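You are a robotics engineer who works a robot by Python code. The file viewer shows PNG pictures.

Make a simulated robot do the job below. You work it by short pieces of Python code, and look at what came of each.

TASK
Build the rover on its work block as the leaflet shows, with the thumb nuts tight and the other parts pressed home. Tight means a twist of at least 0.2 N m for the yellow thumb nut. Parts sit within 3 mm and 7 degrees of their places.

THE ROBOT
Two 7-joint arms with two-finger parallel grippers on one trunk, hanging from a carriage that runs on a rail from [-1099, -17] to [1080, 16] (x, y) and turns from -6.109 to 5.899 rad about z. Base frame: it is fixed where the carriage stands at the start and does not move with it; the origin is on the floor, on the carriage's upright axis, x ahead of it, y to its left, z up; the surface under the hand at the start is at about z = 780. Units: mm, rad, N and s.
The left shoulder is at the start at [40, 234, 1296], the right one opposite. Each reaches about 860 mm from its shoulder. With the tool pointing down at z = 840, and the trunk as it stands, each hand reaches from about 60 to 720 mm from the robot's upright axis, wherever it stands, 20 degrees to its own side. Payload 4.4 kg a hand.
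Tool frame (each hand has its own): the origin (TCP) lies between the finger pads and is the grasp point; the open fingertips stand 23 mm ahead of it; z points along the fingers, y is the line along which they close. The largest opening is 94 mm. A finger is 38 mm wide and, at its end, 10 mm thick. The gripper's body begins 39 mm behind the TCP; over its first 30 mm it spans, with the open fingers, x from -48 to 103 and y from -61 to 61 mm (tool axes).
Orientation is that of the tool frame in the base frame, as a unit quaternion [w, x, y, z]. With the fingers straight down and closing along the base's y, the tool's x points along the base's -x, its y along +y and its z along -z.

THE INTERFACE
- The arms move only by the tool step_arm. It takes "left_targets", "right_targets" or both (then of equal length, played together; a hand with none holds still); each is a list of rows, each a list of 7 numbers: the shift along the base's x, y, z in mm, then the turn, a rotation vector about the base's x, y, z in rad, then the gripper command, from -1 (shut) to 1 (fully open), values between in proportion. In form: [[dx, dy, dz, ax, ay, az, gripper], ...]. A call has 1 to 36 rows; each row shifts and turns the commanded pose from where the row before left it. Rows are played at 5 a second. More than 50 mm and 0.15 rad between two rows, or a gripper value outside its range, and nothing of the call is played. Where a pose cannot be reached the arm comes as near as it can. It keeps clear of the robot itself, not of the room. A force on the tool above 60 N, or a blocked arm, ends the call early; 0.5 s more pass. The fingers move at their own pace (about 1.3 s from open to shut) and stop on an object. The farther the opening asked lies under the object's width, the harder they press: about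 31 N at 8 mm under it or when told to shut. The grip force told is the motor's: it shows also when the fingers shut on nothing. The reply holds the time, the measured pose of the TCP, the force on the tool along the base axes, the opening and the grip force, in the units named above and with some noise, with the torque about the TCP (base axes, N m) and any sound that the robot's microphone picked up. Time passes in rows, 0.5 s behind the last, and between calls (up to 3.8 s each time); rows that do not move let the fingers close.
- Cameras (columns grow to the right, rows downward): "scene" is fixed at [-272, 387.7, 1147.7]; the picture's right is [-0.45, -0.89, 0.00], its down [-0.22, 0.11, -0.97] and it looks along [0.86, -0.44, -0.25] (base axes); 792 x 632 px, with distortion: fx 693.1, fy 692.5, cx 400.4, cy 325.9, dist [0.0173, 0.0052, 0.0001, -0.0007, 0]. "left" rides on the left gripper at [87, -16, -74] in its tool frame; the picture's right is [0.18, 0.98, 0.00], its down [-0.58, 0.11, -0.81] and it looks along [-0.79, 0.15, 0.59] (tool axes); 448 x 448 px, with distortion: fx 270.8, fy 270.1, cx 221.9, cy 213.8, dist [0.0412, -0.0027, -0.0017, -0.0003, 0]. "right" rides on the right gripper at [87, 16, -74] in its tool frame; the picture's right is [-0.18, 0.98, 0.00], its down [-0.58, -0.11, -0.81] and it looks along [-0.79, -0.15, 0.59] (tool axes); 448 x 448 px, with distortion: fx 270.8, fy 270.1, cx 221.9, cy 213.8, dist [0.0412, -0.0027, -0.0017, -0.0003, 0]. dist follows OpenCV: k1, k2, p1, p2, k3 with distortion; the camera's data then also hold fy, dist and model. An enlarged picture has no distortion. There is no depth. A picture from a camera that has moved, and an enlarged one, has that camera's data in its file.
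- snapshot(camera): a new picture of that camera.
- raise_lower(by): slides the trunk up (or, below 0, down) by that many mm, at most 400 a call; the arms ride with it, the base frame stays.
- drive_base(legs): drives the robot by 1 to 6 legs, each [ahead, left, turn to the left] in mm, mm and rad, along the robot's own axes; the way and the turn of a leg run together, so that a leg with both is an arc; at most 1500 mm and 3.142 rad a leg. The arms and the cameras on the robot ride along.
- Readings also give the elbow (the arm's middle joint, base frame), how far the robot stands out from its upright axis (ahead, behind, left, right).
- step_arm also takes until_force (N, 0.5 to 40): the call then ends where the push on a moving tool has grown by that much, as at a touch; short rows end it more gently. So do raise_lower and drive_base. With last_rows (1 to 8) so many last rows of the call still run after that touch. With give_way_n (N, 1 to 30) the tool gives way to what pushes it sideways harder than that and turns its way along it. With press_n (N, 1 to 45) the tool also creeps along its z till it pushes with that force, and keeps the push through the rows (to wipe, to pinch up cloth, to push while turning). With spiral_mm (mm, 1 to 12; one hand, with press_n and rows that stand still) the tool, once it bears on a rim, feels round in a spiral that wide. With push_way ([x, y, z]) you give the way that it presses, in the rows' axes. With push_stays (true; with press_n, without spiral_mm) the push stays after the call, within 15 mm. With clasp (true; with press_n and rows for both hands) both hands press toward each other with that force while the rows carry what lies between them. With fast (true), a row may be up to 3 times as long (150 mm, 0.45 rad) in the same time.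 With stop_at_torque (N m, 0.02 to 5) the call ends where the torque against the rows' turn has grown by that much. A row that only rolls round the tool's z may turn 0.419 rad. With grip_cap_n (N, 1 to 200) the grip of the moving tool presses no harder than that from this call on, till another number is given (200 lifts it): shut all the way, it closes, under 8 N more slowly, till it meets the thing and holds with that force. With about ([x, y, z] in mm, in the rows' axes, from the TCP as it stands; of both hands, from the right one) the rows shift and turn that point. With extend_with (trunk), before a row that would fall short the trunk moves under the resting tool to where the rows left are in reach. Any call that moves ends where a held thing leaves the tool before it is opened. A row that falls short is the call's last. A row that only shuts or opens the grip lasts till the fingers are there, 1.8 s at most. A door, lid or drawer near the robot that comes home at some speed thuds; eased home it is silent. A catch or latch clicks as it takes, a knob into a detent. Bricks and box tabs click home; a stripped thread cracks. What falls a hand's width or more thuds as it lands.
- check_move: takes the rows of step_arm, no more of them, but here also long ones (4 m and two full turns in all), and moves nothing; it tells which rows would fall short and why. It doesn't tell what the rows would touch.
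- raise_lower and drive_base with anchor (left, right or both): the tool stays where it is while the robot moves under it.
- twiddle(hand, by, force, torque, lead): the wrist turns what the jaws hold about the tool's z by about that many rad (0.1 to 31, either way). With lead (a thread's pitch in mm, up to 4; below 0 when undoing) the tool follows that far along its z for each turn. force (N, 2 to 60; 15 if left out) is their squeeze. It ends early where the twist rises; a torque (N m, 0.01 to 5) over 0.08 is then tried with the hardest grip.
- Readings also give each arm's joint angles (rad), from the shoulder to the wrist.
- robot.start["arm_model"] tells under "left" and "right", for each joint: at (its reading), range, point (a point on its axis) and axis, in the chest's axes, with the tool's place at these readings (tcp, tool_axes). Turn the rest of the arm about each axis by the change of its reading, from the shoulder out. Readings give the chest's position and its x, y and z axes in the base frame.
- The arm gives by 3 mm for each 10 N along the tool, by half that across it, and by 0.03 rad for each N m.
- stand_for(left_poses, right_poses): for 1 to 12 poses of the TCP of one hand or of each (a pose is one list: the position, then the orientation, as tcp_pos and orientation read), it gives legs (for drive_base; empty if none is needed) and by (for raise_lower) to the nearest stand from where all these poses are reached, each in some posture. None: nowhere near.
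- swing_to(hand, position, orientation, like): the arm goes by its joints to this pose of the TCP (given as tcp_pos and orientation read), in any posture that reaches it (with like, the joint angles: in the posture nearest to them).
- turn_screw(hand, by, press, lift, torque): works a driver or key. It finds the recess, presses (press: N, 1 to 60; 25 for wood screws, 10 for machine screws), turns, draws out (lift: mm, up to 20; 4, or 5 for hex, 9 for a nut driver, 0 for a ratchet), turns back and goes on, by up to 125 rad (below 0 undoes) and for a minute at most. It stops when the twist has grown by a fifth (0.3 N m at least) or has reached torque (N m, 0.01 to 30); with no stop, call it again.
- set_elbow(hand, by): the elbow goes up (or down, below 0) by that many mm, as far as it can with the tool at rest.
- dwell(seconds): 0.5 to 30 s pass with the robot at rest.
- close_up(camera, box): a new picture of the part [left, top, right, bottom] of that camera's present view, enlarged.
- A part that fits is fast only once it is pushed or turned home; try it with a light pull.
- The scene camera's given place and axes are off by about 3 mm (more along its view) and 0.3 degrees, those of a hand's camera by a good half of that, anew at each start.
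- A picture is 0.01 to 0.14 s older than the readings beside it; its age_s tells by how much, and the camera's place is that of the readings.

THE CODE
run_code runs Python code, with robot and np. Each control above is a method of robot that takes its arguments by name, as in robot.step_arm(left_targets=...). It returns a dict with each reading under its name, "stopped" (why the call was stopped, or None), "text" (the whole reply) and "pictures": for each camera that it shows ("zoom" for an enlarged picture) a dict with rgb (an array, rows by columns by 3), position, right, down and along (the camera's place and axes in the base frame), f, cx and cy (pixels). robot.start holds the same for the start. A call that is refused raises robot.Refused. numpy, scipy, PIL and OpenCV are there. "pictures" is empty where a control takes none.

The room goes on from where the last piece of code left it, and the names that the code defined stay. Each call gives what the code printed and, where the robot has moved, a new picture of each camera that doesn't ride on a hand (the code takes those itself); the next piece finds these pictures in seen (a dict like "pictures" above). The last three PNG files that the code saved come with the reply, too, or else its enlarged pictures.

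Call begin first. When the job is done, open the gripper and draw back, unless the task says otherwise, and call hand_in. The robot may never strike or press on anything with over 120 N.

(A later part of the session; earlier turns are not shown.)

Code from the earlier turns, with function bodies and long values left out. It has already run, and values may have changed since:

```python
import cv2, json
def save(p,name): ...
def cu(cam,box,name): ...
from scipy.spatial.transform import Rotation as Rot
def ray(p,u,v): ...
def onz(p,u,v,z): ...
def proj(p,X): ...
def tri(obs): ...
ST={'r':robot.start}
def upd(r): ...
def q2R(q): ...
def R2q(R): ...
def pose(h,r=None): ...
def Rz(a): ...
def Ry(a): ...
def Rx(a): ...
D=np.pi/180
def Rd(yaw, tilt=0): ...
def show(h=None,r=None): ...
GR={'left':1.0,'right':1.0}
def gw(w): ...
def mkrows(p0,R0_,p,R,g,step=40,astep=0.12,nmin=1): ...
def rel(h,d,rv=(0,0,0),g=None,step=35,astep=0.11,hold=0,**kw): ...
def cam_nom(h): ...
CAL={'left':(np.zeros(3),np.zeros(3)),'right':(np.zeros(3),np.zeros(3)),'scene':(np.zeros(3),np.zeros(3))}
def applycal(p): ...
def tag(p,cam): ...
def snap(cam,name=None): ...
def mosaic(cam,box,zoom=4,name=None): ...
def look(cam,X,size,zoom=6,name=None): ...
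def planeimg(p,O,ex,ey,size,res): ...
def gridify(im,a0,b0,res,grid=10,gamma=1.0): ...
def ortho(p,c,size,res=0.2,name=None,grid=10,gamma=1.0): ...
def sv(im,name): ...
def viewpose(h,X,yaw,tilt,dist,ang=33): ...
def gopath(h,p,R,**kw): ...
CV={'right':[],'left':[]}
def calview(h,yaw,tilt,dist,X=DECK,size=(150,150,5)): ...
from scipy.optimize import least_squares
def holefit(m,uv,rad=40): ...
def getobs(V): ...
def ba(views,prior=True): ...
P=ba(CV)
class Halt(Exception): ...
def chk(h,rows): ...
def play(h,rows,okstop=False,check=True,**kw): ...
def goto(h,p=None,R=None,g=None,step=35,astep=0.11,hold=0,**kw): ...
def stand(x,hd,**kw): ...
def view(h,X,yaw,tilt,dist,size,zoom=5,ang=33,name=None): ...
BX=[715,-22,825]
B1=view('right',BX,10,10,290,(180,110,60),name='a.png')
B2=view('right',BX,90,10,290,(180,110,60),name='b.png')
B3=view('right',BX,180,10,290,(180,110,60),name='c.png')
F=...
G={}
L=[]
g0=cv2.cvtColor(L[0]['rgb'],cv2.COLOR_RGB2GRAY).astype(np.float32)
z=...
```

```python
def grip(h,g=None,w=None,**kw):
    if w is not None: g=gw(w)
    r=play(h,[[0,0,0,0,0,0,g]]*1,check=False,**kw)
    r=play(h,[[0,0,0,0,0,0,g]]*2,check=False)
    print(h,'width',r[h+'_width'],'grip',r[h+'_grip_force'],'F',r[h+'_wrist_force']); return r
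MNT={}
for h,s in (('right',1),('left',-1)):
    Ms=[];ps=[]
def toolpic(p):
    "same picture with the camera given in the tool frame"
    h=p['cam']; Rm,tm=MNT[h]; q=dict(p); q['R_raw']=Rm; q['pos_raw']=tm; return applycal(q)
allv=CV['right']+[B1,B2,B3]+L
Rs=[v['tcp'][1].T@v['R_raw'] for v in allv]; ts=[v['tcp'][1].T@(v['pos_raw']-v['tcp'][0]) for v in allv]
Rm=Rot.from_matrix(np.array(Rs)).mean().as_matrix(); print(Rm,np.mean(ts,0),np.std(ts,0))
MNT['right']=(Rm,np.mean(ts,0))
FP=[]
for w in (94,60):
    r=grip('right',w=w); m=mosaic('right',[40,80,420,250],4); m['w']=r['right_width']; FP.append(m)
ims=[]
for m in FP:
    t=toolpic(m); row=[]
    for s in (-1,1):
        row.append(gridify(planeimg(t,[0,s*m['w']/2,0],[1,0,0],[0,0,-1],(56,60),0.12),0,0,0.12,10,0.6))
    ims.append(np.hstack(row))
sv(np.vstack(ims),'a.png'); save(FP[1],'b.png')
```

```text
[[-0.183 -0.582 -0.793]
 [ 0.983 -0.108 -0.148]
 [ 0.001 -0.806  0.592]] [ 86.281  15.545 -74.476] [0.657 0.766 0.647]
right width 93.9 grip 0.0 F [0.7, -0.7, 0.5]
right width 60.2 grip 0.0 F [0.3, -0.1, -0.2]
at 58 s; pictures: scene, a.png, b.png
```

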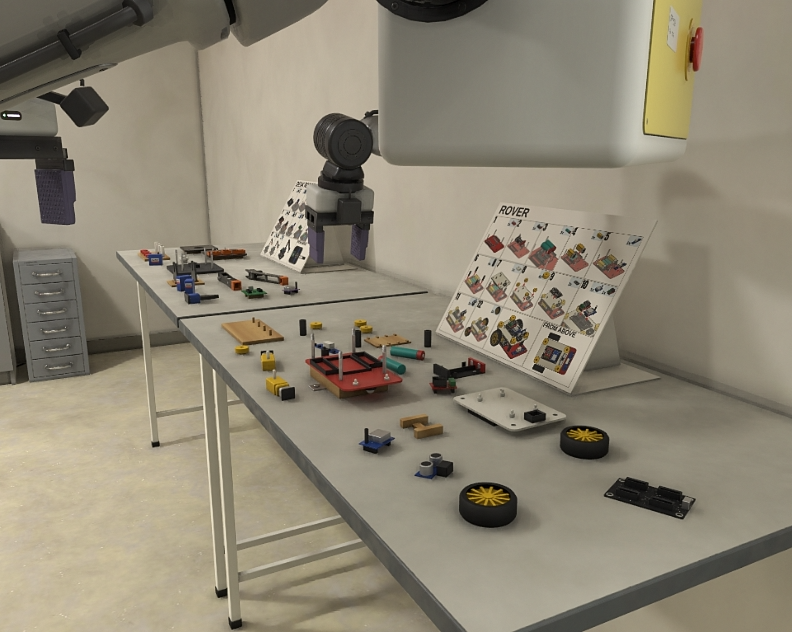

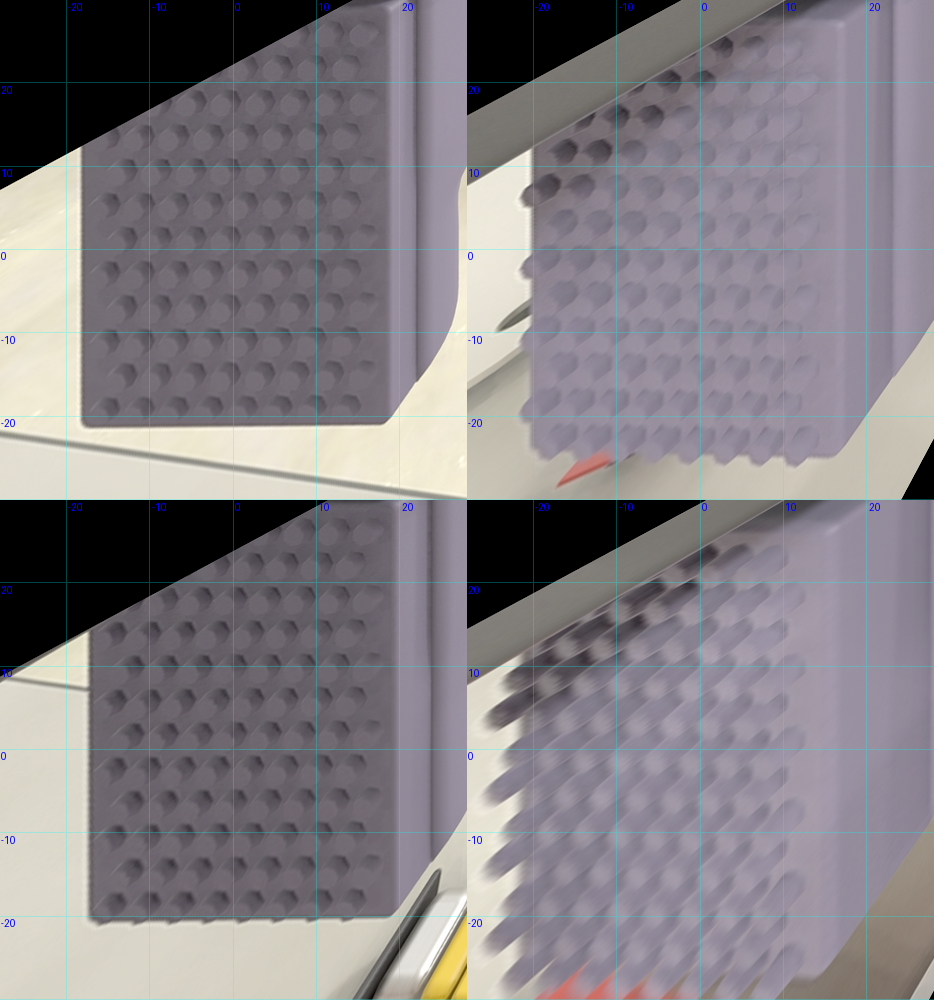

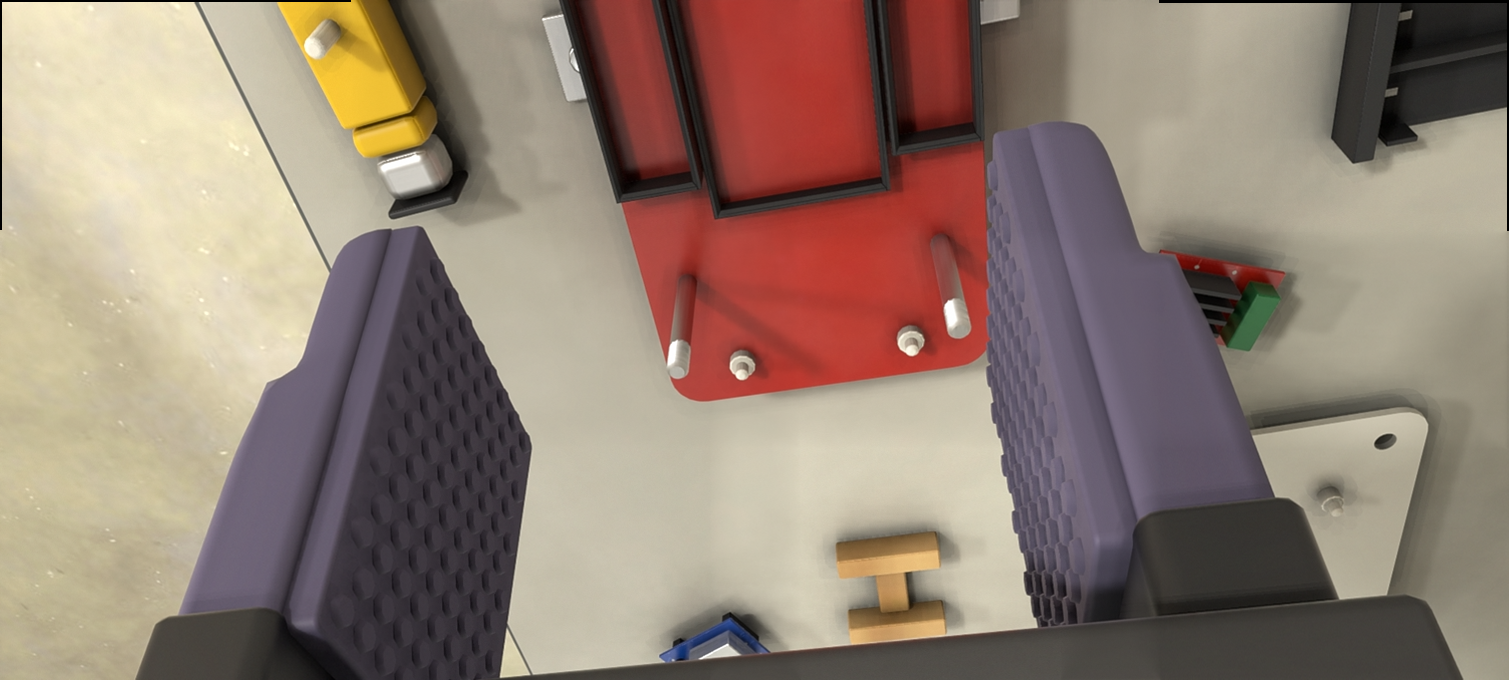

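```python
for v in allv[:12]:
    p,R=v['tcp']; t=R.T@(v['pos_raw']-p); dR=Rot.from_matrix(v['R_raw']@(R@Rm).T).as_rotvec()
    print(t.round(2), 'base diff',(v['pos_raw']-p-R@np.array([87,16,-74.])).round(2),'rot(base)',np.degrees(dR).round(3),'rot(tool)',np.degrees(R.T@dR).round(3))
```

```text
[ 86.89  17.63 -74.17] base diff [0.12 1.63 0.17] rot(base) [-0.047  0.169 -0.076] rot(tool) [0.047 0.169 0.076]
[ 87.69  16.88 -73.45] base diff [ 0.41  1.04 -0.55] rot(base) [-0.102  0.107  0.029] rot(tool) [ 0.144 -0.034 -0.029]
[ 86.54  16.   -74.07] base diff [ 0.23  0.4  -0.01] rot(base) [-0.233 -0.083  0.034] rot(tool) [ 0.191  0.16  -0.001]
[ 84.4   15.08 -73.33] base diff [-0.74  2.66 -0.67] rot(base) [ 0.122  0.108 -0.067] rot(tool) [-0.019 -0.162  0.067]
[ 86.96  15.56 -73.93] base diff [-0.01  0.44 -0.08] rot(base) [ 0.061  0.072 -0.023] rot(tool) [ 0.049 -0.073  0.042]
[ 86.7   14.77 -73.45] base diff [-0.26  1.3  -0.41] rot(base) [-0.005 -0.011 -0.258] rot(tool) [0.086 0.013 0.244]
[ 86.96  15.18 -74.55] base diff [0.82 0.27 0.48] rot(base) [-0.035  0.078 -0.032] rot(tool) [-0.084  0.035 -0.004]
[ 86.66  16.04 -73.71] base diff [ 0.36  0.18 -0.21] rot(base) [0.005 0.153 0.016] rot(tool) [-0.068  0.138 -0.01 ]
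[ 86.61  16.84 -74.13] base diff [0.25 0.9  0.07] rot(base) [-0.037  0.002  0.079] rot(tool) [ 0.049  0.009 -0.072]
[ 86.24  15.62 -74.56] base diff [0.38 0.85 0.43] rot(base) [0.103 0.066 0.051] rot(tool) [-0.056 -0.103 -0.061]
[ 85.94  15.19 -75.08] base diff [-1.24  0.8   0.88] rot(base) [-0.035  0.012 -0.064] rot(tool) [-0.045 -0.012  0.057]
[ 85.97  15.14 -75.08] base diff [-1.2   0.86  0.88] rot(base) [-0.042  0.021  0.035] rot(tool) [-0.035 -0.021 -0.042]
at 58 s; pictures: none, as the robot has not moved
```

```python
OB=[(CV['right'][i],'h%d'%j,uv) for i,j,uv in getobs(CV['right'])]
for k,o in F.items():
    if k.startswith('post') or k.startswith('peg') or k.startswith('midF') or k.startswith('mF'):
        OB+=[(m,k,np.array([u,v],float)) for m,u,v in o]
PT={**{'h%d'%j:P[j] for j in range(4)},**G}
def ba2(OB,mix,free_f=False,verbose=True):
    names=sorted(set(k for _,k,_ in OB)); idx={k:i for i,k in enumerate(names)}
    def campose(m,x):
        p,R=m['tcp']; pc=p+R@np.array([87,16,-74.]); Rc=R@Rm
        pos=(1-mix[0])*m['pos_raw']+mix[0]*pc
        RR=Rot.from_rotvec(mix[1]*Rot.from_matrix(Rc@m['R_raw'].T).as_rotvec()).as_matrix()@m['R_raw']
        Rn=RR@Rot.from_rotvec(x[3:6]).as_matrix()
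        return dict(position=pos+RR@x[:3],right=Rn[:,0],down=Rn[:,1],along=Rn[:,2],f=m['f']*(1+x[6]),cx=m['cx'],cy=m['cy'])
    def res(x):
        out=[]; cache={}
        for m,k,uv in OB:
            if id(m) not in cache: cache[id(m)]=campose(m,x)
            c=cache[id(m)]; X=x[7+3*idx[k]:10+3*idx[k]]
            out+=list((proj(c,X)[0]-uv)*np.linalg.norm(X-c['position'])/c['f'])
        return np.r_[out,x[:3]/1.5*.25,x[3:6]/.003*.25,x[6]/(0.01 if free_f else 1e-5)*.25]
    x0=np.r_[np.zeros(7),np.concatenate([PT[k] for k in names])]
    s=least_squares(res,x0,x_scale=np.r_[1,1,1,.003,.003,.003,.003,np.ones(3*len(names))])
    print(mix,free_f,'rms %.3f'%res(s.x).std(),s.x[:3],np.degrees(s.x[3:6]),s.x[6])
    return s.x,names,res(s.x)
for mix in [(0,0),(1,1),(1,0),(0,1),(.5,.5),(-1,-1),(2,2)]:
    x,names,rr=ba2(OB,mix)
x,names,rr=ba2(OB,(0,0),True); x,names,rr=ba2(OB,(1,1),True)
```

```text
(0, 0) False rms 0.478 [0.906 0.787 0.2  ] [ 0.087 -0.446  0.045] 5.356449350656021e-09
(1, 1) False rms 0.443 [0.282 1.003 0.848] [ 0.252 -0.33  -0.078] -8.849890814379666e-08
(1, 0) False rms 0.504 [2.023 0.129 0.801] [ 0.09  -0.709  0.003] -1.0464777564329515e-07
(0, 1) False rms 0.402 [-0.782  1.666  0.309] [ 0.254 -0.078 -0.033] 1.7613823943829392e-08
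(0.5, 0.5) False rms 0.339 [0.624 0.919 0.502] [ 0.174 -0.395 -0.016] -4.917282272677653e-08
(-1, -1) False rms 1.019 [ 1.276  0.381 -0.292] [-0.112 -0.502  0.162] 1.6024713856787796e-07
(2, 2) False rms 0.971 [-0.568  1.022  1.677] [ 0.388 -0.159 -0.205] -1.2181410065474525e-07
(0, 0) True rms 0.478 [0.902 0.796 0.177] [ 0.095 -0.445  0.046] 0.0004690443061632355
(1, 1) True rms 0.439 [0.352 0.848 1.24 ] [ 0.117 -0.357 -0.088] -0.007654321725483121
at 58 s; pictures: none, as the robot has not moved
```

```python
MNT={'right':(Rm,np.array([87,16,-74.]))}
Rml=np.diag([1,-1,1.])@Rm@np.diag([-1,1,1.]); print(Rml); MNT['left']=(Rml,np.array([87,-16,-74.]))
# finger corner pixels from the rectified views (made with the old fit)
def oldtool(m):
    q=dict(m); q['R_raw']=Rm; q['pos_raw']=np.mean(ts,0); return applycal(q)
FO={'right':[],'left':[]}
for m,s,sx,x,z in [(FP[0],-1,-1,-18.2,21.3),(FP[0],-1,1,18.3,21.0),(FP[0],1,-1,-20.3,25.2),(FP[0],1,1,16.5,24.9),(FP[1],-1,-1,-17.4,20.4),(FP[1],-1,1,19.0,20.1),(FP[1],1,1,14.8,27.4)]:
    FO['right'].append((m,s,sx,proj(oldtool(m),[x,s*m['w']/2,z])[0]))
def meanpose(m):
    if m['cam']=='scene': return m['pos_raw'],m['R_raw']
    Rm_,tm=MNT[m['cam']]; p,R=m['tcp']
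    return .5*(m['pos_raw']+p+R@tm), Rot.from_rotvec(.5*Rot.from_matrix(R@Rm_@m['R_raw'].T).as_rotvec()).as_matrix()@m['R_raw']
def setcam(m,pos,RR,cal):
    Rn=RR@Rot.from_rotvec(cal[1]).as_matrix()
    m['position']=pos+RR@cal[0]; m['right'],m['down'],m['along']=Rn[:,0],Rn[:,1],Rn[:,2]; return m
def applycal(m): return setcam(m,*meanpose(m),CAL[m['cam']])
def toolpic(m):
    Rm_,tm=MNT[m['cam']]; return setcam(dict(m),tm,Rm_,CAL[m['cam']])
def ba3(h,OB,FOb,fixed=()):
    names=sorted(set(k for _,k,_ in OB)); idx={k:i for i,k in enumerate(names)}
    views=list({id(m):m for m,_,_ in OB}.values()); vi={id(m):i for i,m in enumerate(views)}; mp=[meanpose(m) for m in views]
    n=len(names); nv=len(views)
    def res(x):
        cal=(x[:3],x[3:6]); a,b,c=x[6:9]; Pn=x[9:9+3*n].reshape(-1,3); dv=x[9+3*n:].reshape(-1,6); cs=[]
        for m,(pos,RR),d in zip(views,mp,dv):
            dR=Rot.from_rotvec(d[3:]).as_matrix(); pt=m['tcp'][0]
            cs.append(setcam(dict(f=m['f'],cx=m['cx'],cy=m['cy']),pt+dR@(pos-pt)+d[:3],dR@RR,cal))
        out=[]
        for m,k,uv in OB:
            cc=cs[vi[id(m)]]; X=Pn[idx[k]]; out+=list((proj(cc,X)[0]-uv)*np.linalg.norm(X-cc['position'])/cc['f']/0.15)
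        for m,s,sx,uv in FOb:
            cc=setcam(dict(f=m['f'],cx=m['cx'],cy=m['cy']),MNT[h][1],MNT[h][0],cal); X=np.array([sx*a,s*(m['w']/2+b),c])
            out+=list((proj(cc,X)[0]-uv)*np.linalg.norm(X-cc['position'])/cc['f']/0.2)
        for k in fixed: out+=list((Pn[idx[k]]-PT[k])/0.4)
        return np.r_[out,x[:3]/1.5,x[3:6]/.003,(a-18.5)/.6,(b-.4)/.4,(c-23)/.4,(dv[:,:3]/.35).ravel(),(dv[:,3:]/.0012).ravel()]
    x0=np.r_[np.zeros(6),18.5,.4,23,np.concatenate([PT[k] for k in names]),np.zeros(6*nv)]
    s=least_squares(res,x0,x_scale=np.r_[1,1,1,.003,.003,.003,1,1,1,np.ones(3*n),np.tile([1,1,1,.003,.003,.003],nv)])
    x=s.x; rr=res(x); print('cal',x[:3],np.degrees(x[3:6]),'finger',x[6:9],'rms pix',rr[:2*len(OB)].std()*.15,'fing',(rr[2*len(OB):2*len(OB)+2*len(FOb)]*.2).round(2))
    dv=x[9+3*n:].reshape(-1,6); print('view shifts rms',dv[:,:3].std(),np.degrees(dv[:,3:].std()))
    CAL[h]=(x[:3].copy(),x[3:6].copy()); print('cam in tool',MNT[h][1]+MNT[h][0]@x[:3])
    return {k:x[9+3*i:12+3*i] for k,i in idx.items()}
PT.update(ba3('right',OB,FO['right']))
for m in (B1,B2,B3): applycal(m)
for k,o in F.items():
    G[k],e=tri(o); print(k,G[k].round(1),e,PT[k].round(1))
print([PT['h%d'%j] for j in range(4)])
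```

```text
[[ 0.183 -0.582 -0.793]
 [ 0.983  0.108  0.148]
 [-0.001 -0.806  0.592]]
cal [0.396 0.723 0.47 ] [ 0.139 -0.347  0.138] finger [18.335  0.38  23.151] rms pix 0.11353037507440314 fing [ 0.05 -0.15  0.    0.04  0.37  0.55 -0.1  -0.08  0.06 -0.41  0.   -0.07 -0.01  0.13]
view shifts rms 0.23203126746126682 0.033521444786862656
cam in tool [ 86.134  16.242 -74.304]
postF- [667.3 -61.4 854.8] [0.27, 0.34, 0.58] [667.3 -61.4 854.9]
postF+ [666.5  11.7 855.7] [0.47, 0.16, 0.62] [666.5  11.8 855.8]
postR- [784.1 -60.2 855.9] [0.55, 0.25, 0.65] [784.  -60.2 856. ]
postR+ [783.2  12.8 856.3] [0.37, 0.23, 0.59] [783.2  12.8 856.4]
peg- [637.5 -50.8 817.6] [0.62, 0.32, 0.58] [637.6 -50.8 817.6]
peg+ [637.    0.5 818. ] [0.7, 0.28, 0.52] [637.1   0.5 818.1]
midF- [687.6 -48.5 815.3] [0.49, 0.37, 0.75] [687.6 -48.4 815.4]
midF+ [687.3  -0.6 814.8] [0.52, 0.43, 0.82] [687.3  -0.5 814.8]
midR- [769.2 -47.8 815.2] [0.52, 0.37, 0.77] [768.7 -46.6 817.2]
midR+ [768.8   0.4 814.7] [1.14, 0.2, 1.04] [767.8   1.2 816.7]
mF-- [698.7 -72.8 818.1] [0.23, 0.48, 0.68] [698.7 -72.8 818.2]
mF-+ [698.5 -49.6 817.6] [0.67, 0.26, 0.92] [698.5 -49.6 817.7]
mR-- [767.7 -72.5 818.3] [0.3, 0.39, 0.59] [767.5 -71.1 820.3]
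mF++ [697.6  24.4 817.9] [0.45, 0.21, 0.6] [697.7  24.4 817.9]
mR++ [766.6  25.1 818.1] [0.71, 0.11, 0.75] [765.3  25.7 820. ]
mR+- [766.9   1.5 818. ] [0.93, 0.31, 1.22] [765.9   2.2 820. ]
spacer [828.1 -24.  811.6] [0.07, 0.07] [827.2 -21.9 813. ]
[array([ 436.265, -142.524,  793.009]), array([ 440.17 , -215.632,  793.052]), array([ 552.881, -136.263,  793.063]), array([ 556.753, -209.381,  793.084])]
at 58 s; pictures: none, as the robot has not moved
```

```python
grip('right',g=1)
RC=np.array([725.25,-24.25,0]); RYAW=0.6
def rv(u,v,z): return RC+Rz(RYAW*D)@np.array([u,v,z],float)
def torv(X): return Rz(-RYAW*D)@(np.array(X,float)-RC)
for k in G: print(k,torv(G[k]).round(1))
goto('right',[700,-100,960],Rd(90))
HX=[664,-200,790]
H1=view('right',HX,5,0,210,(70,100,25),zoom=5,name='a.png')
H2=view('right',HX,-75,0,210,(70,100,25),zoom=5,name='b.png')
```

```text
right width 94.1 grip 0.0 F [-0.3, 0.0, 0.4]
postF- [-58.3 -36.5 854.8]
postF+ [-58.4  36.6 855.7]
postR- [ 58.4 -36.6 855.9]
postR+ [ 58.3  36.5 856.3]
peg- [-88.  -25.7 817.6]
peg+ [-88.   25.7 818. ]
midF- [-37.9 -23.8 815.3]
midF+ [-37.7  24.1 814.8]
midR- [ 43.7 -24.  815.2]
midR+ [ 43.9  24.2 814.7]
mF-- [-27.  -48.3 818.1]
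mF-+ [-27.  -25.1 817.6]
mR-- [ 42.  -48.7 818.3]
mF++ [-27.1  48.9 817.9]
mR++ [ 41.9  48.9 818.1]
mR+- [ 42.   25.3 818. ]
spacer [102.9  -0.8 811.6]
right p [ 638.  -203.2  891. ] z [ 0.    -0.002 -1.   ] yaw 4.9 w 94.1 g 0.1 F [0.3, -0.1, -0.4] M [-0.02, 0.03, 0.0] elb [612.6, -454.0, 1261.9]
right p [ 656.8 -173.9  892.6] z [ 0.002  0.003 -1.   ] yaw -74.9 w 94.1 g 0.0 F [-0.9, -0.2, 0.7] M [0.04, 0.02, 0.0] elb [619.4, -438.4, 1240.4]
at 70 s; pictures: scene, a.png, b.png
```

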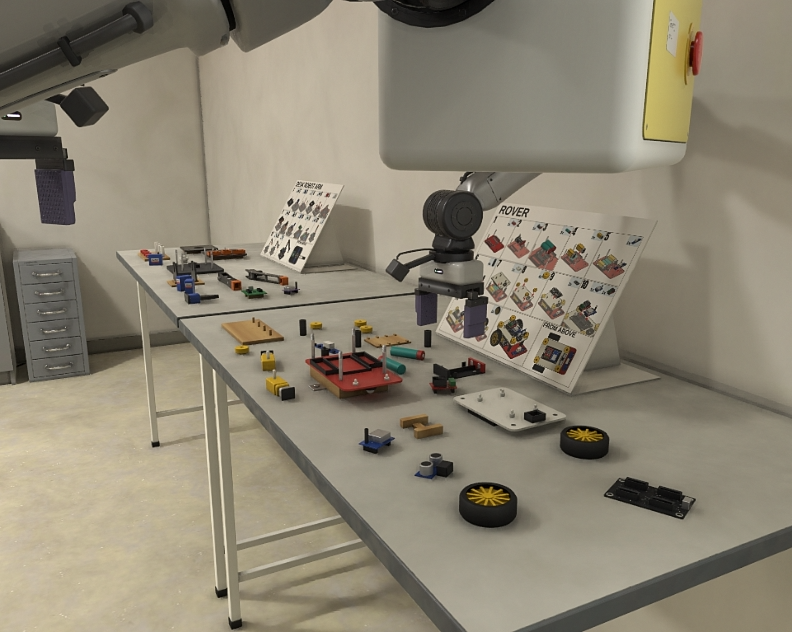

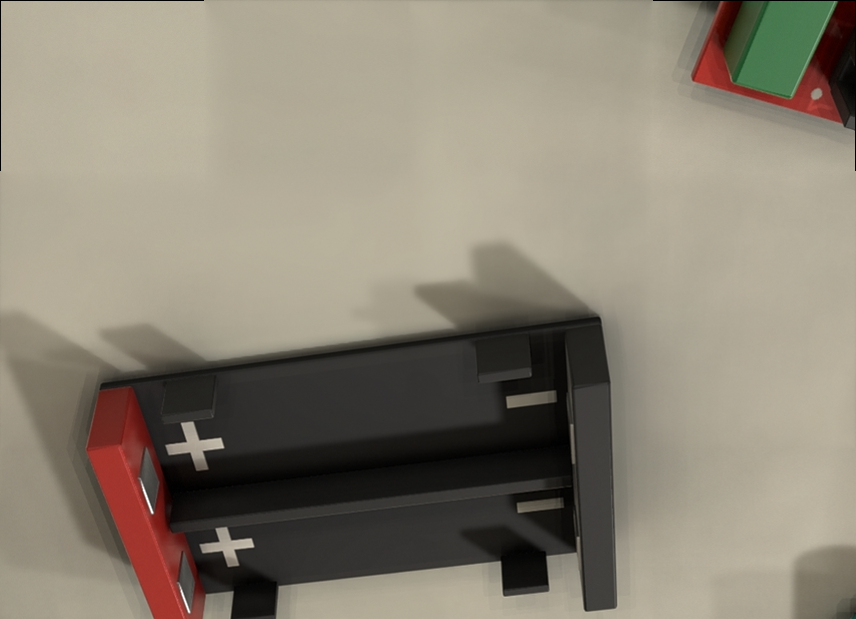

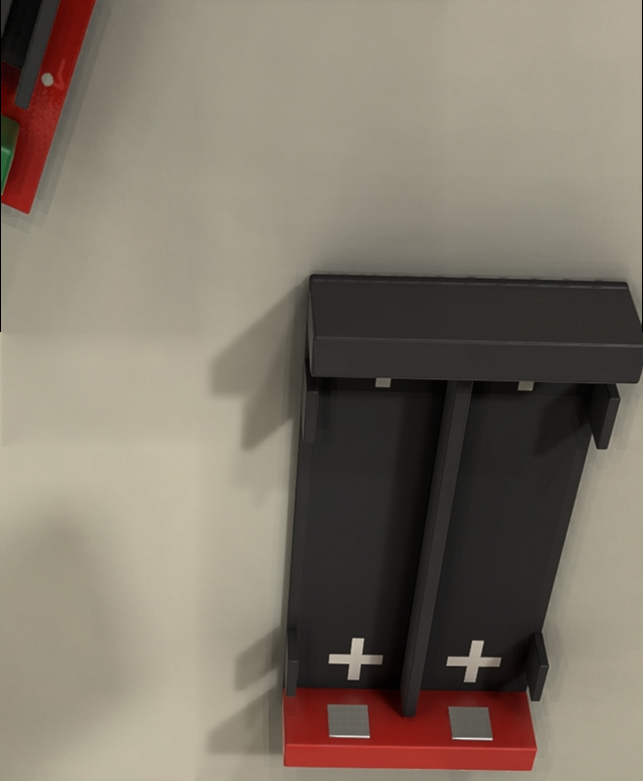

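```python
for n,o in dict(bo=[(H1,610,382),(H2,316,337)],bi=[(H1,572,388),(H2,310,376)],bi2=[(H1,585,611),(H2,637,383)],ro=[(H1,87,450),(H2,284,766)],ri=[(H1,121,444),(H2,284,743)],plus=[(H1,195,446),(H2,356,659)],plus2=[(H1,227,546),(H2,474,661)],tab=[(H1,213,418),(H2,292,660)],div=[(H1,171,527),(H2,407,714)]).items():
    print(n,*tri(o))
a=ortho(H1,[685,-200,800],(70,100),0.15,gamma=0.6); b=ortho(H2,[685,-200,800],(70,100),0.15,gamma=0.6); sv(np.hstack([a,b]),'a.png')
# plate height: compare two views at several z
ims=[]
for z in (806,808,810):
    a=planeimg(B1,[690,-22,z],[1,0,0],[0,1,0],(130,120),0.3); b=planeimg(B2,[690,-22,z],[1,0,0],[0,1,0],(130,120),0.3)
    ims.append(((a.astype(int)+b)//2).astype(np.uint8))
sv(np.hstack(ims),'b.png')
print(tri([(B2,1052,57),(B3,751,825)]))
```

```text
bo [ 666.028 -176.419  798.522] [0.29, 0.29]
bi [ 665.957 -181.625  798.962] [0.09, 0.09]
bi2 [ 708.971 -179.618  798.554] [0.22, 0.22]
ro [ 669.428 -252.541  798.802] [0.29, 0.29]
ri [ 668.938 -247.285  798.699] [0.24, 0.24]
plus [ 680.977 -240.45   784.088] [0.36, 0.36]
plus2 [ 701.472 -239.515  784.075] [0.28, 0.28]
tab [ 669.22  -233.946  793.511] [0.08, 0.08]
div [ 690.328 -245.755  791.605] [0.19, 0.19]
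(array([630.296, -74.464, 811.881]), [0.18, 0.18])
at 70 s; pictures: a.png, b.png
```

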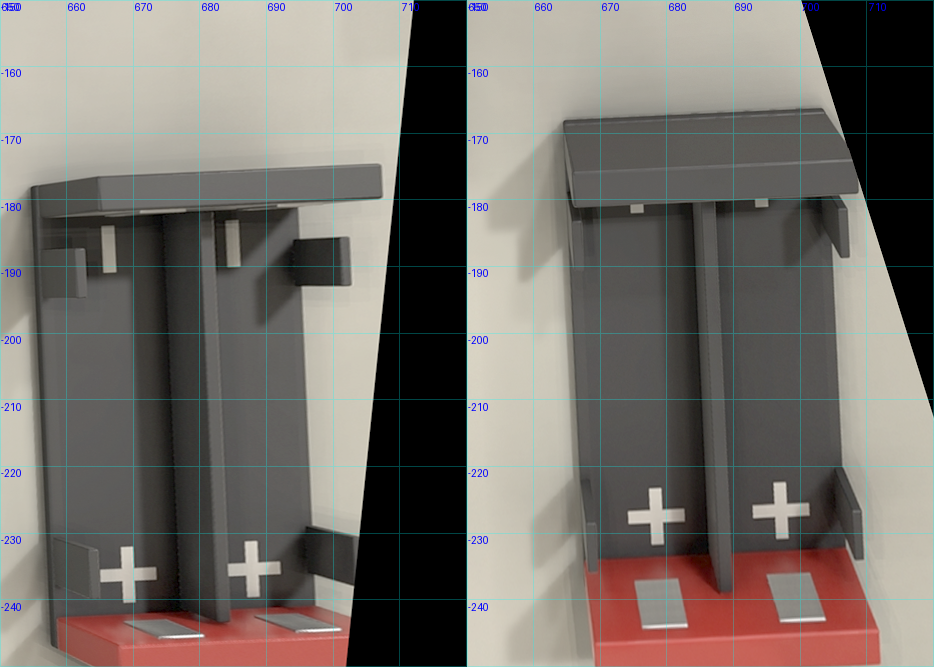

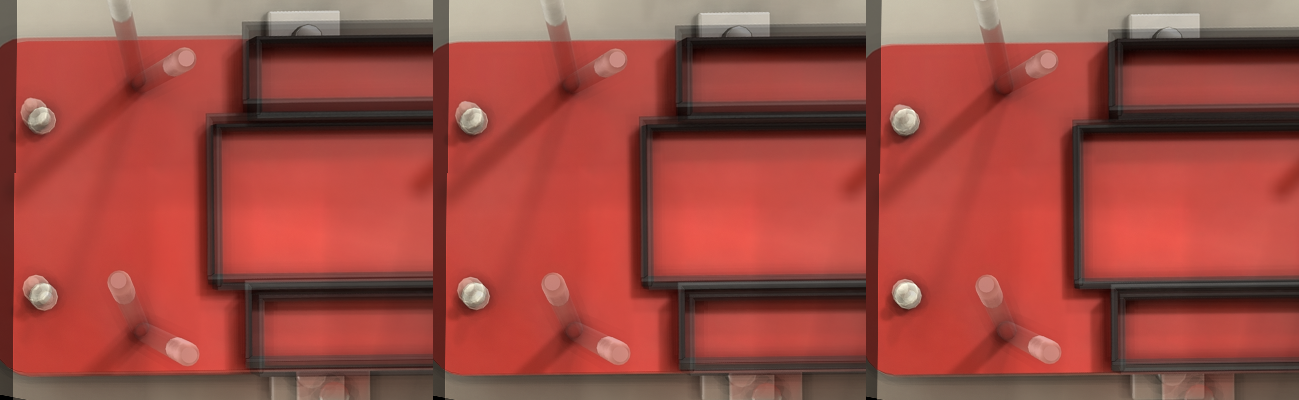

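```python
goto('right',[700,-150,920],Rd(0),g=-1); 
r=upd(robot.drive_base(legs=[[0,0,0.12]])); print(r['stopped'])
goto('right',[720,-120,920],Rd(90)); goto('right',[742,-215,880],Rd(182.6)); show('right')
def fine(h,p,R,tol=0.3,atol=0.15,n=4,**kw):
    for i in range(n):
        p1,R1=pose(h); e=np.array(p,float)-p1; ea=Rot.from_matrix(R@R1.T).as_rotvec()
        if np.linalg.norm(e)<tol and np.degrees(np.linalg.norm(ea))<atol: break
        goto(h,p,R,hold=1,**kw)
    p1,R1=pose(h); e=np.array(p,float)-p1; ea=Rot.from_matrix(R@R1.T).as_rotvec()
    print('fine',i,e.round(2),np.degrees(ea).round(2))
goto('right',[742,-215,815],Rd(182.6)); fine('right',[742,-215,815],Rd(182.6))
r=rel('right',[0,0,-16],step=1,until_force=3); print(r['text'])
r=upd(robot.dwell(seconds=0.6)); print(r['right_tcp_pos'],r['right_mean force'])
rel('right',[0,0,60]); show('right')
```

```text
None
right p [ 740.4 -215.6  879.3] z [ 0.002 -0.004 -1.   ] yaw -177.6 w 0.1 g 24.4 F [0.8, -0.4, 0.1] M [-0.01, 0.0, -0.01] elb [655.9, -411.3, 1286.0]
fine 3 [ 2.3  0.  -0.7] [0.1  0.46 0.31]
STOPPED: stopped in row 16 (right hand): the force on the tool changed by as much as was asked; the commanded pose now lies on the row's line, as far along as the tool got
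time_s: 88.2
left_tcp_pos: [409.9, 445.4, 1100.7]
left_orientation: [-0.001, -0.364, 0.931, 0.0]
left_wrist_force: [0.4, -0.1, 0.0]
left_moment: [0.01, 0.02, -0.01]
left_width: 93.9
left_grip_force: 0.0
left_joint angles: [0.965, 0.663, -0.885, 2.061, 1.257, -2.018, 1.162]
left_elbow: [125.7, 538.1, 1133.1]
right_tcp_pos: [740.4, -214.6, 802.7]
right_orientation: [0.001, 1.0, 0.02, 0.003]
right_wrist_force: [-0.5, -0.7, 0.1]
right_moment: [-0.02, 0.01, 0.0]
right_width: 0.1
right_grip_force: 23.5
right_joint angles: [0.354, 1.464, -1.342, 1.81, 1.072, -0.672, -1.859]
right_elbow: [665.4, -392.3, 1229.3]
right joints allow a turn about the tool's z of: [4.887, -1.047]
trunk travel left (down, up): [-429.0, 341.0]
robot x, y, heading: [205.8, 2.2, 0.745]
stands out: [502.0, 94.0, 526.0, 669.0]
chest position: [202.3, 4.0, 1291.7]
chest axes: [[0.7348, 0.6783, 0.0], [-0.6783, 0.7348, 0.0], [0.0, 0.0, 1.0]]
stops so far: 2
stopped in row 16 (right hand): the force on the tool changed by as much as was asked; the commanded pose now lies on the row's line, as far along as the tool got
[740.4, -214.6, 802.7] [-0.16, 0.06, 0.33]
right p [ 741.3 -215.5  864. ] z [ 0.006  0.    -1.   ] yaw -177.4 w 0.1 g 24.2 F [-0.4, -0.6, -1.0] M [0.01, 0.02, -0.01] elb [659.0, -410.5, 1275.3]
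at 90 s; pictures: scene
```

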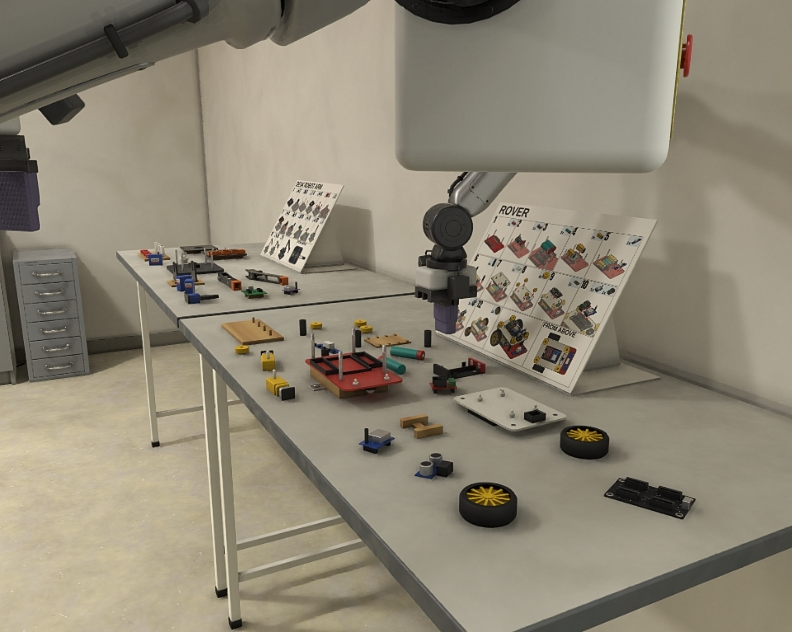

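```python
print(tri([(H1,600,318),(H2,311,275)]))
grip('right',g=1)
goto('right',[689,-213,870],Rd(182.6))
def st(h): 
    p,R=pose(h); return p, np.degrees(Rot.from_matrix(R@Rd(182.6).T).as_rotvec()).round(2)
print(*st('right'))
for d in [(0,0,0),(0,0,0),(.5,0,0),(.5,0,0),(.5,0,0),(1,0,0),(0,0,0),(-.5,0,0),(-.5,0,0),(-.5,0,0),(-1,0,0),(0,0,0),(0,1,0),(0,1,0),(0,-1,0),(0,-1,0)]:
    r=play('right',[[*d,0,0,0,1],[0,0,0,0,0,0,1]],check=False); s=snap('right'); p,R=pose('right')
    print(d,*st('right'),(s['pos_raw']-s['R_raw']@Rm.T@np.array([87,16,-74.])).round(1),r['chest position'])
```

```text
(array([ 665.939, -176.429,  782.679]), [0.2, 0.2])
right width 93.8 grip 0.1 F [0.2, 0.0, -0.2]
[ 690.2 -212.6  868.2] [ 0.23  0.01 -0.08]
(0, 0, 0) [ 689.9 -212.6  868.2] [ 0.23  0.12 -0.08] [ 688.2 -213.1  868.3] [202.4, 4.0, 1291.7]
(0, 0, 0) [ 690.  -212.6  868.2] [ 0.23  0.12 -0.08] [ 688.3 -213.1  868.3] [202.4, 4.0, 1291.7]
(0.5, 0, 0) [ 689.9 -212.5  868.2] [ 0.23  0.12 -0.08] [ 688.3 -213.1  868.3] [202.4, 4.0, 1291.7]
(0.5, 0, 0) [ 689.9 -212.5  868.2] [ 0.23  0.12 -0.08] [ 688.3 -213.1  868.3] [202.4, 4.0, 1291.7]
(0.5, 0, 0) [ 690.7 -212.9  867.6] [ 0.23  0.12 -0.08] [ 690.1 -212.2  868.3] [202.4, 4.0, 1291.7]
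(1, 0, 0) [ 690.7 -212.8  867.6] [ 0.23  0.12 -0.08] [ 690.2 -212.2  868.2] [202.4, 4.0, 1291.7]
(0, 0, 0) [ 690.7 -212.8  867.6] [ 0.23  0.12 -0.08] [ 690.1 -212.2  868.2] [202.4, 4.0, 1291.7]
(-0.5, 0, 0) [ 690.7 -212.9  867.6] [ 0.23  0.12 -0.08] [ 690.1 -212.2  868.2] [202.4, 4.0, 1291.7]
(-0.5, 0, 0) [ 690.7 -212.9  867.6] [ 0.23  0.12 -0.08] [ 690.1 -212.2  868.2] [202.4, 4.0, 1291.7]
(-0.5, 0, 0) [ 688.8 -212.5  869.4] [ 0.23  0.12 -0.08] [ 688.7 -211.3  869.2] [202.3, 4.0, 1291.7]
(-1, 0, 0) [ 688.  -212.7  868.4] [ 0.23  0.12 -0.08] [ 687.6 -212.4  868.7] [202.3, 4.0, 1291.7]
(0, 0, 0) [ 688.1 -212.8  868.4] [ 0.23  0.12 -0.08] [ 687.7 -212.4  868.8] [202.4, 4.0, 1291.7]
(0, 1, 0) [ 688.5 -211.5  868.6] [ 0.23  0.12 -0.08] [ 687.7 -211.5  868.5] [202.4, 4.0, 1291.7]
(0, 1, 0) [ 688.7 -208.1  868.1] [ 0.23  0.12 -0.08] [ 688.4 -209.   868.8] [202.4, 4.0, 1291.7]
(0, -1, 0) [ 687.3 -210.1  868. ] [ 0.23  0.12 -0.08] [ 687.6 -210.9  868.5] [202.4, 4.0, 1291.7]
(0, -1, 0) [ 688.6 -211.6  868.7] [ 0.23  0.12 -0.08] [ 687.7 -211.2  869.4] [202.4, 3.9, 1291.7]
at 101 s; pictures: scene
```

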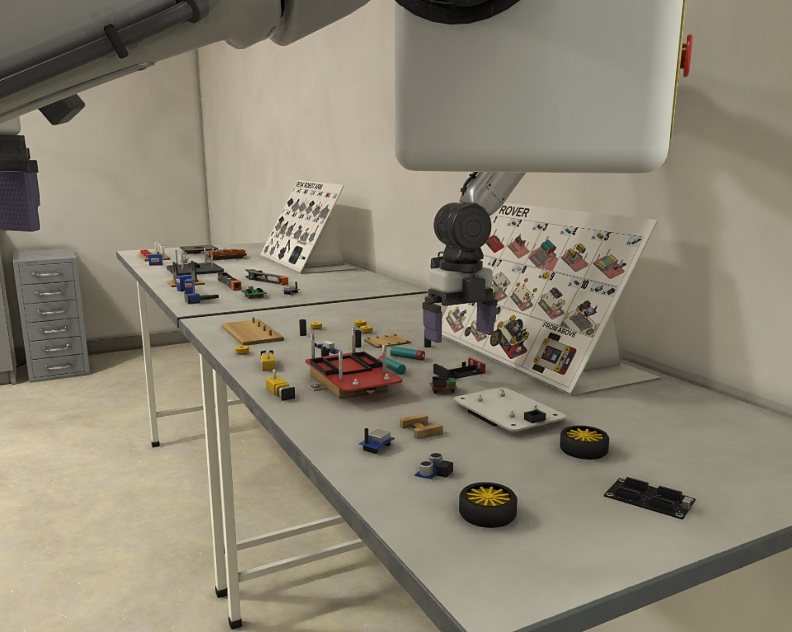

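```python
s=snap('right'); uv=proj(s,[681,-240,784])[0]; box=[int(uv[0]-30),int(uv[1]-45),int(uv[0]+60),int(uv[1]+45)]
z0=tag(robot.close_up(camera='right',box=box)['pictures']['zoom'],'right')
def patch(z):
    q=dict(z0); q['rgb']=z['rgb']; return cv2.cvtColor(planeimg(q,[691,-238,784],[1,0,0],[0,1,0],(40,16),0.1),cv2.COLOR_RGB2GRAY).astype(np.float32)
T=patch(z0)[40:-40,50:150]; save(z0,'a.png')
def shift(z):
    c=cv2.matchTemplate(patch(z),T,cv2.TM_CCOEFF_NORMED)[:,:130]; i,j=np.unravel_index(c.argmax(),c.shape); return np.array([-(j-50)*.1,(i-40)*.1])
p00=pose('right')[0]; cum=np.zeros(3)
for d in [(0,0,0),(.3,0,0),(.3,0,0),(.3,0,0),(.3,0,0),(.3,0,0),(1,0,0),(0,0,0),(-.5,0,0),(-.5,0,0),(-.5,0,0),(-1,0,0),(0,0.5,0),(0,.5,0),(0,1,0),(0,-1,0),(0,-1,0)]:
    r=play('right',[[*d,0,0,0,1],[0,0,0,0,0,0,1]],check=False); cum+=d
    z=tag(robot.close_up(camera='right',box=box)['pictures']['zoom'],'right')
    print('cmd',cum,'img',shift(z),'tcp',(pose('right')[0]-p00).round(1),'cam',(z['pos_raw']-z0['pos_raw']).round(1))
```

```text
cmd [0. 0. 0.] img [-0.2  0. ] tcp [-0.1  0.1 -0.1] cam [-0.1  0.   0. ]
cmd [0.3 0.  0. ] img [-0.1  0.1] tcp [-0.1  0.2 -0.1] cam [-0.1  0.1  0. ]
cmd [0.6 0.  0. ] img [ 0.1 -0.4] tcp [ 0.5 -0.1  0.6] cam [ 0.5 -1.5  0.9]
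cmd [0.9 0.  0. ] img [ 0.9 -0.3] tcp [ 1.6 -0.1 -0.4] cam [ 1.2  0.1 -1.4]
cmd [1.2 0.  0. ] img [ 0.8 -0.3] tcp [ 1.5 -0.2 -0.4] cam [ 1.1  0.1 -1.5]
cmd [1.5 0.  0. ] img [ 0.8 -0.4] tcp [ 1.5 -0.2 -0.4] cam [ 1.1  0.1 -1.5]
cmd [2.5 0.  0. ] img [ 1.7 -0.8] tcp [ 1.3 -2.   0.1] cam [ 1.6 -1.8 -2. ]
cmd [2.5 0.  0. ] img [ 1.7 -0.8] tcp [ 1.3 -2.1  0.1] cam [ 1.5 -1.8 -1.9]
cmd [2. 0. 0.] img [ 1.7 -0.8] tcp [ 1.3 -2.1  0.1] cam [ 1.5 -1.8 -2. ]
cmd [1.5 0.  0. ] img [ 0.8 -0.4] tcp [ 0.8 -1.2  0.1] cam [-0.3 -0.9 -0.4]
cmd [1. 0. 0.] img [ 0.8 -0.4] tcp [ 0.8 -1.2  0. ] cam [-0.3 -0.9 -0.4]
cmd [0. 0. 0.] img [-0.1  0. ] tcp [-0.4 -0.8  0.8] cam [-1.3 -0.3 -0.6]
cmd [0.  0.5 0. ] img [-0.1  0. ] tcp [-0.5 -0.8  0.8] cam [-1.3 -0.2 -0.7]
cmd [0. 1. 0.] img [-0.2  0.8] tcp [0.  0.  1.5] cam [1.  0.6 0.6]
cmd [0. 2. 0.] img [-1.   1.3] tcp [-0.4  1.1  0.4] cam [-0.3  1.3  0.5]
cmd [0. 1. 0.] img [-1.5  0.5] tcp [-1.   0.6  1. ] cam [-0.6 -0.1  0.7]
cmd [0. 0. 0.] img [-1.6  0.4] tcp [-1.1  0.5  1.1] cam [-0.6 -0.1  0.8]
at 110 s; pictures: scene, a.png
```

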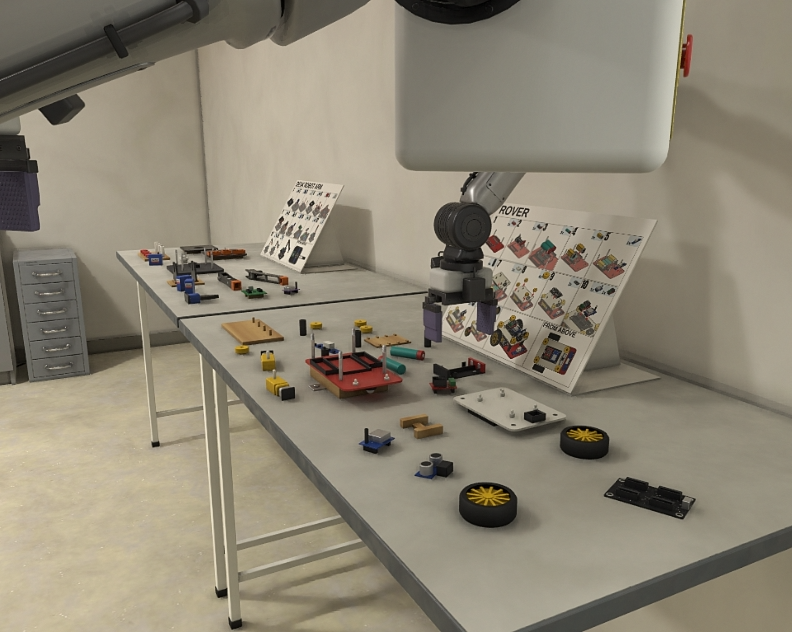

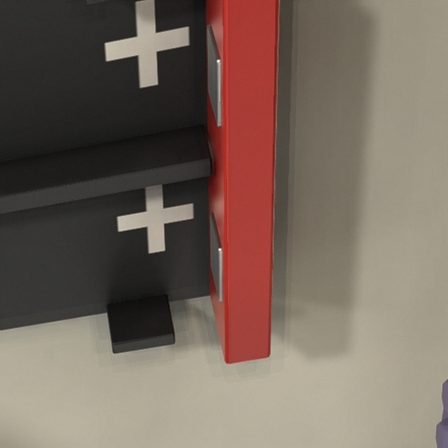

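```python
CMD={h:pose(h) for h in ('left','right')}
def resync(h,a=1.0):
    p,R=pose(h); pc,Rc=CMD[h]
    CMD[h]=(pc+a*(p-pc),Rot.from_rotvec(a*Rot.from_matrix(R@Rc.T).as_rotvec()).as_matrix()@Rc)
KNOWN=set(robot.start.keys())
def extras(r):
    ex=[(k+': '+str(v) if v!='' else k) for k,v in r.items() if k not in KNOWN and 'joints allow' not in k and 'stops so far' not in k and 'mean force' not in k and not k.startswith('stopped')]
    if ex: print('  >>',ex)
def play(h,rows,okstop=False,check=True,**kw):
    if check:
        t=chk(h,rows)
        if t: raise Halt('check: '+t)
    r=None
    for i in range(0,len(rows),36):
        rr=rows[i:i+36]
        r=upd(robot.step_arm(**{h+'_targets':rr},**kw)); GR[h]=rr[-1][6]; extras(r)
        p,R=CMD[h]; moved=False
        for w in rr:
            p=p+np.array(w[:3]); R=Rot.from_rotvec(w[3:6]).as_matrix()@R; moved|=any(abs(v)>1e-9 for v in w[:6])
        CMD[h]=(p,R)
        special=any(k in kw for k in ('press_n','give_way_n','about','extend_with'))
        if r['stopped'] or special: resync(h)
        elif moved and np.linalg.norm(r[h+'_wrist_force'])<3:
            resync(h,0.3 if np.linalg.norm(pose(h)[0]-p)<4 else 1.0)
        if r['stopped']:
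            print('STOPPED:',r['stopped'][:150])
            if not(okstop or 'until_force' in kw or 'spiral_mm' in kw or 'stop_at_torque' in kw): raise Halt(r['stopped'])
            break
    return r
def goto(h,p=None,R=None,g=None,step=35,astep=0.11,hold=1,**kw):
    p0,Ra=CMD[h]
    if p is None: p=p0
    if R is None: R=Ra
    if g is None: g=GR[h]
    rows=mkrows(p0,Ra,p,R,g,step,astep)+[[0,0,0,0,0,0,g]]*hold
    r=play(h,rows,**kw)
    p1,R1=pose(h)
    e=np.array(p)-p1; ea=Rot.from_matrix(R@R1.T).as_rotvec()
    if (np.linalg.norm(e)>7 or np.linalg.norm(ea)>0.05) and not (set(kw)-{'grip_cap_n','check'}):
        print(r['text']); raise Halt('goto err %s %s'%(e,np.degrees(ea)))
    return r
def stand(x,hd,**kw):
    x0,y0,h0=ST['r']['robot x, y, heading']
    d=x-x0; a=0.01514-h0
    legs=[]
    if abs(d)>3: legs.append([d*np.cos(a),d*np.sin(a),0])
    if abs(hd-h0)>0.01: legs.append([0,0,hd-h0])
    if legs:
        r=upd(robot.drive_base(legs=legs,**kw)); print('stand',r['robot x, y, heading'],r['stopped']); extras(r)
        resync('left'); resync('right')
        if r['stopped']: raise Halt(r['stopped'])
def bestpose(m):
    pos,RR=meanpose(m); Rm_,tm=MNT[m['cam']]; R=RR@Rm_.T; return pos-R@tm,R
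def drawpts(m,X,name=None,col=(0,255,0),lines=None,gamma=1.0):
    im=m['rgb']; 
    if gamma!=1: im=(255*(im/255.)**gamma).astype(np.uint8)
    im=np.ascontiguousarray(im.copy())
    for u,v in proj(m,X): cv2.circle(im,(int(round(u*16)),int(round(v*16))),40,col,1,cv2.LINE_AA,4)
    if name: sv(im,name)
    return im
HC=np.array([689.24,-213.49]); 
goto('right',[*HC,845],Rd(182.6)); show('right')
m=look('right',[*HC,792],(50,84,16),zoom=4)
ortho(m,[*HC,798.5],(70,100),0.15,'a.png',gamma=0.6); print(bestpose(m)[0],CMD['right'][0])
```

```text
right p [ 689.1 -213.9  844.1] z [-0.004 -0.002 -1.   ] yaw -177.4 w 93.8 g 0.0 F [0.3, 0.0, -0.2] M [-0.01, 0.08, 0.0] elb [658.4, -407.1, 1271.0]
[ 689.352 -214.224  844.528] [ 689.198 -213.613  844.73 ]
at 111 s; pictures: scene, a.png
```

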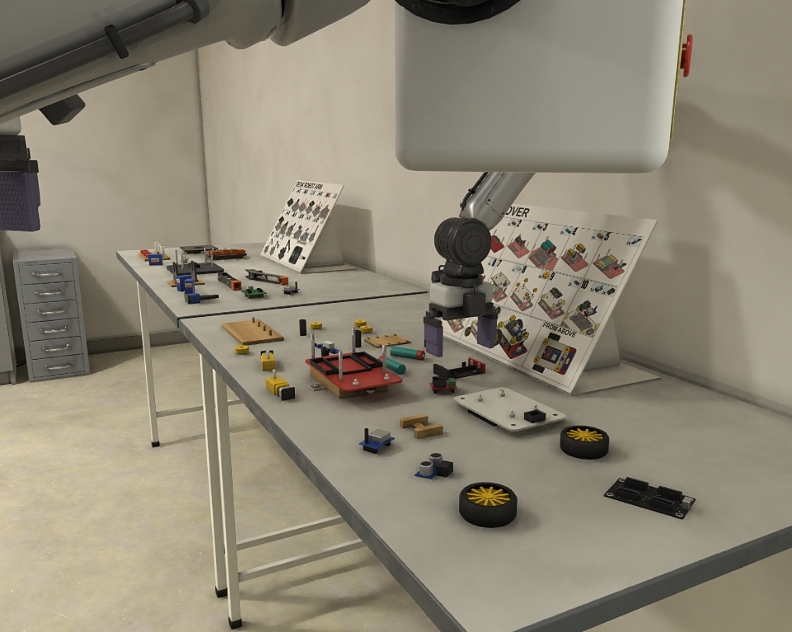

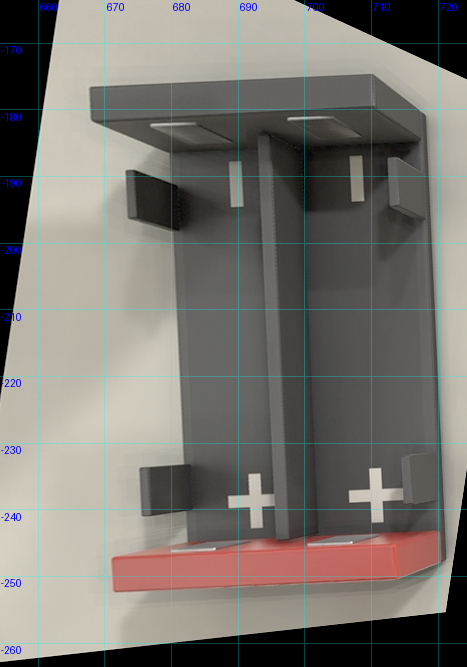

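```python
HC=np.array([690.0,-213.4])
goto('right',[*HC,825],Rd(182.6)); goto('right',[*HC,812],Rd(182.6),step=5,until_force=6); show('right')
grip('right',g=-1,grip_cap_n=22); show('right')
rel('right',[0,0,25],step=8); show('right')
goto('right',[*HC,900]); 
m=mosaic('right',[60,60,400,250],4,'a.png'); HM=m
```

```text
right p [ 690.5 -214.3  811.7] z [-0.004 -0.002 -1.   ] yaw -177.4 w 93.8 g 0.0 F [0.6, -0.5, 0.6] M [0.0, 0.01, -0.03] elb [661.9, -399.6, 1242.3]
right width 76.9 grip 20.0 F [0.3, -0.2, -0.5]
right p [ 690.7 -214.   811.9] z [-0.004 -0.002 -1.   ] yaw -177.4 w 76.9 g 20.0 F [0.3, -0.2, -0.5] M [-0.02, 0.0, 0.01] elb [659.1, -398.3, 1241.9]
right p [ 691.9 -214.5  835.7] z [-0.004 -0.002 -1.   ] yaw -177.4 w 76.9 g 19.8 F [-0.1, -0.1, -0.2] M [0.02, 0.03, -0.01] elb [657.3, -403.1, 1259.4]
at 116 s; pictures: scene, a.png
```

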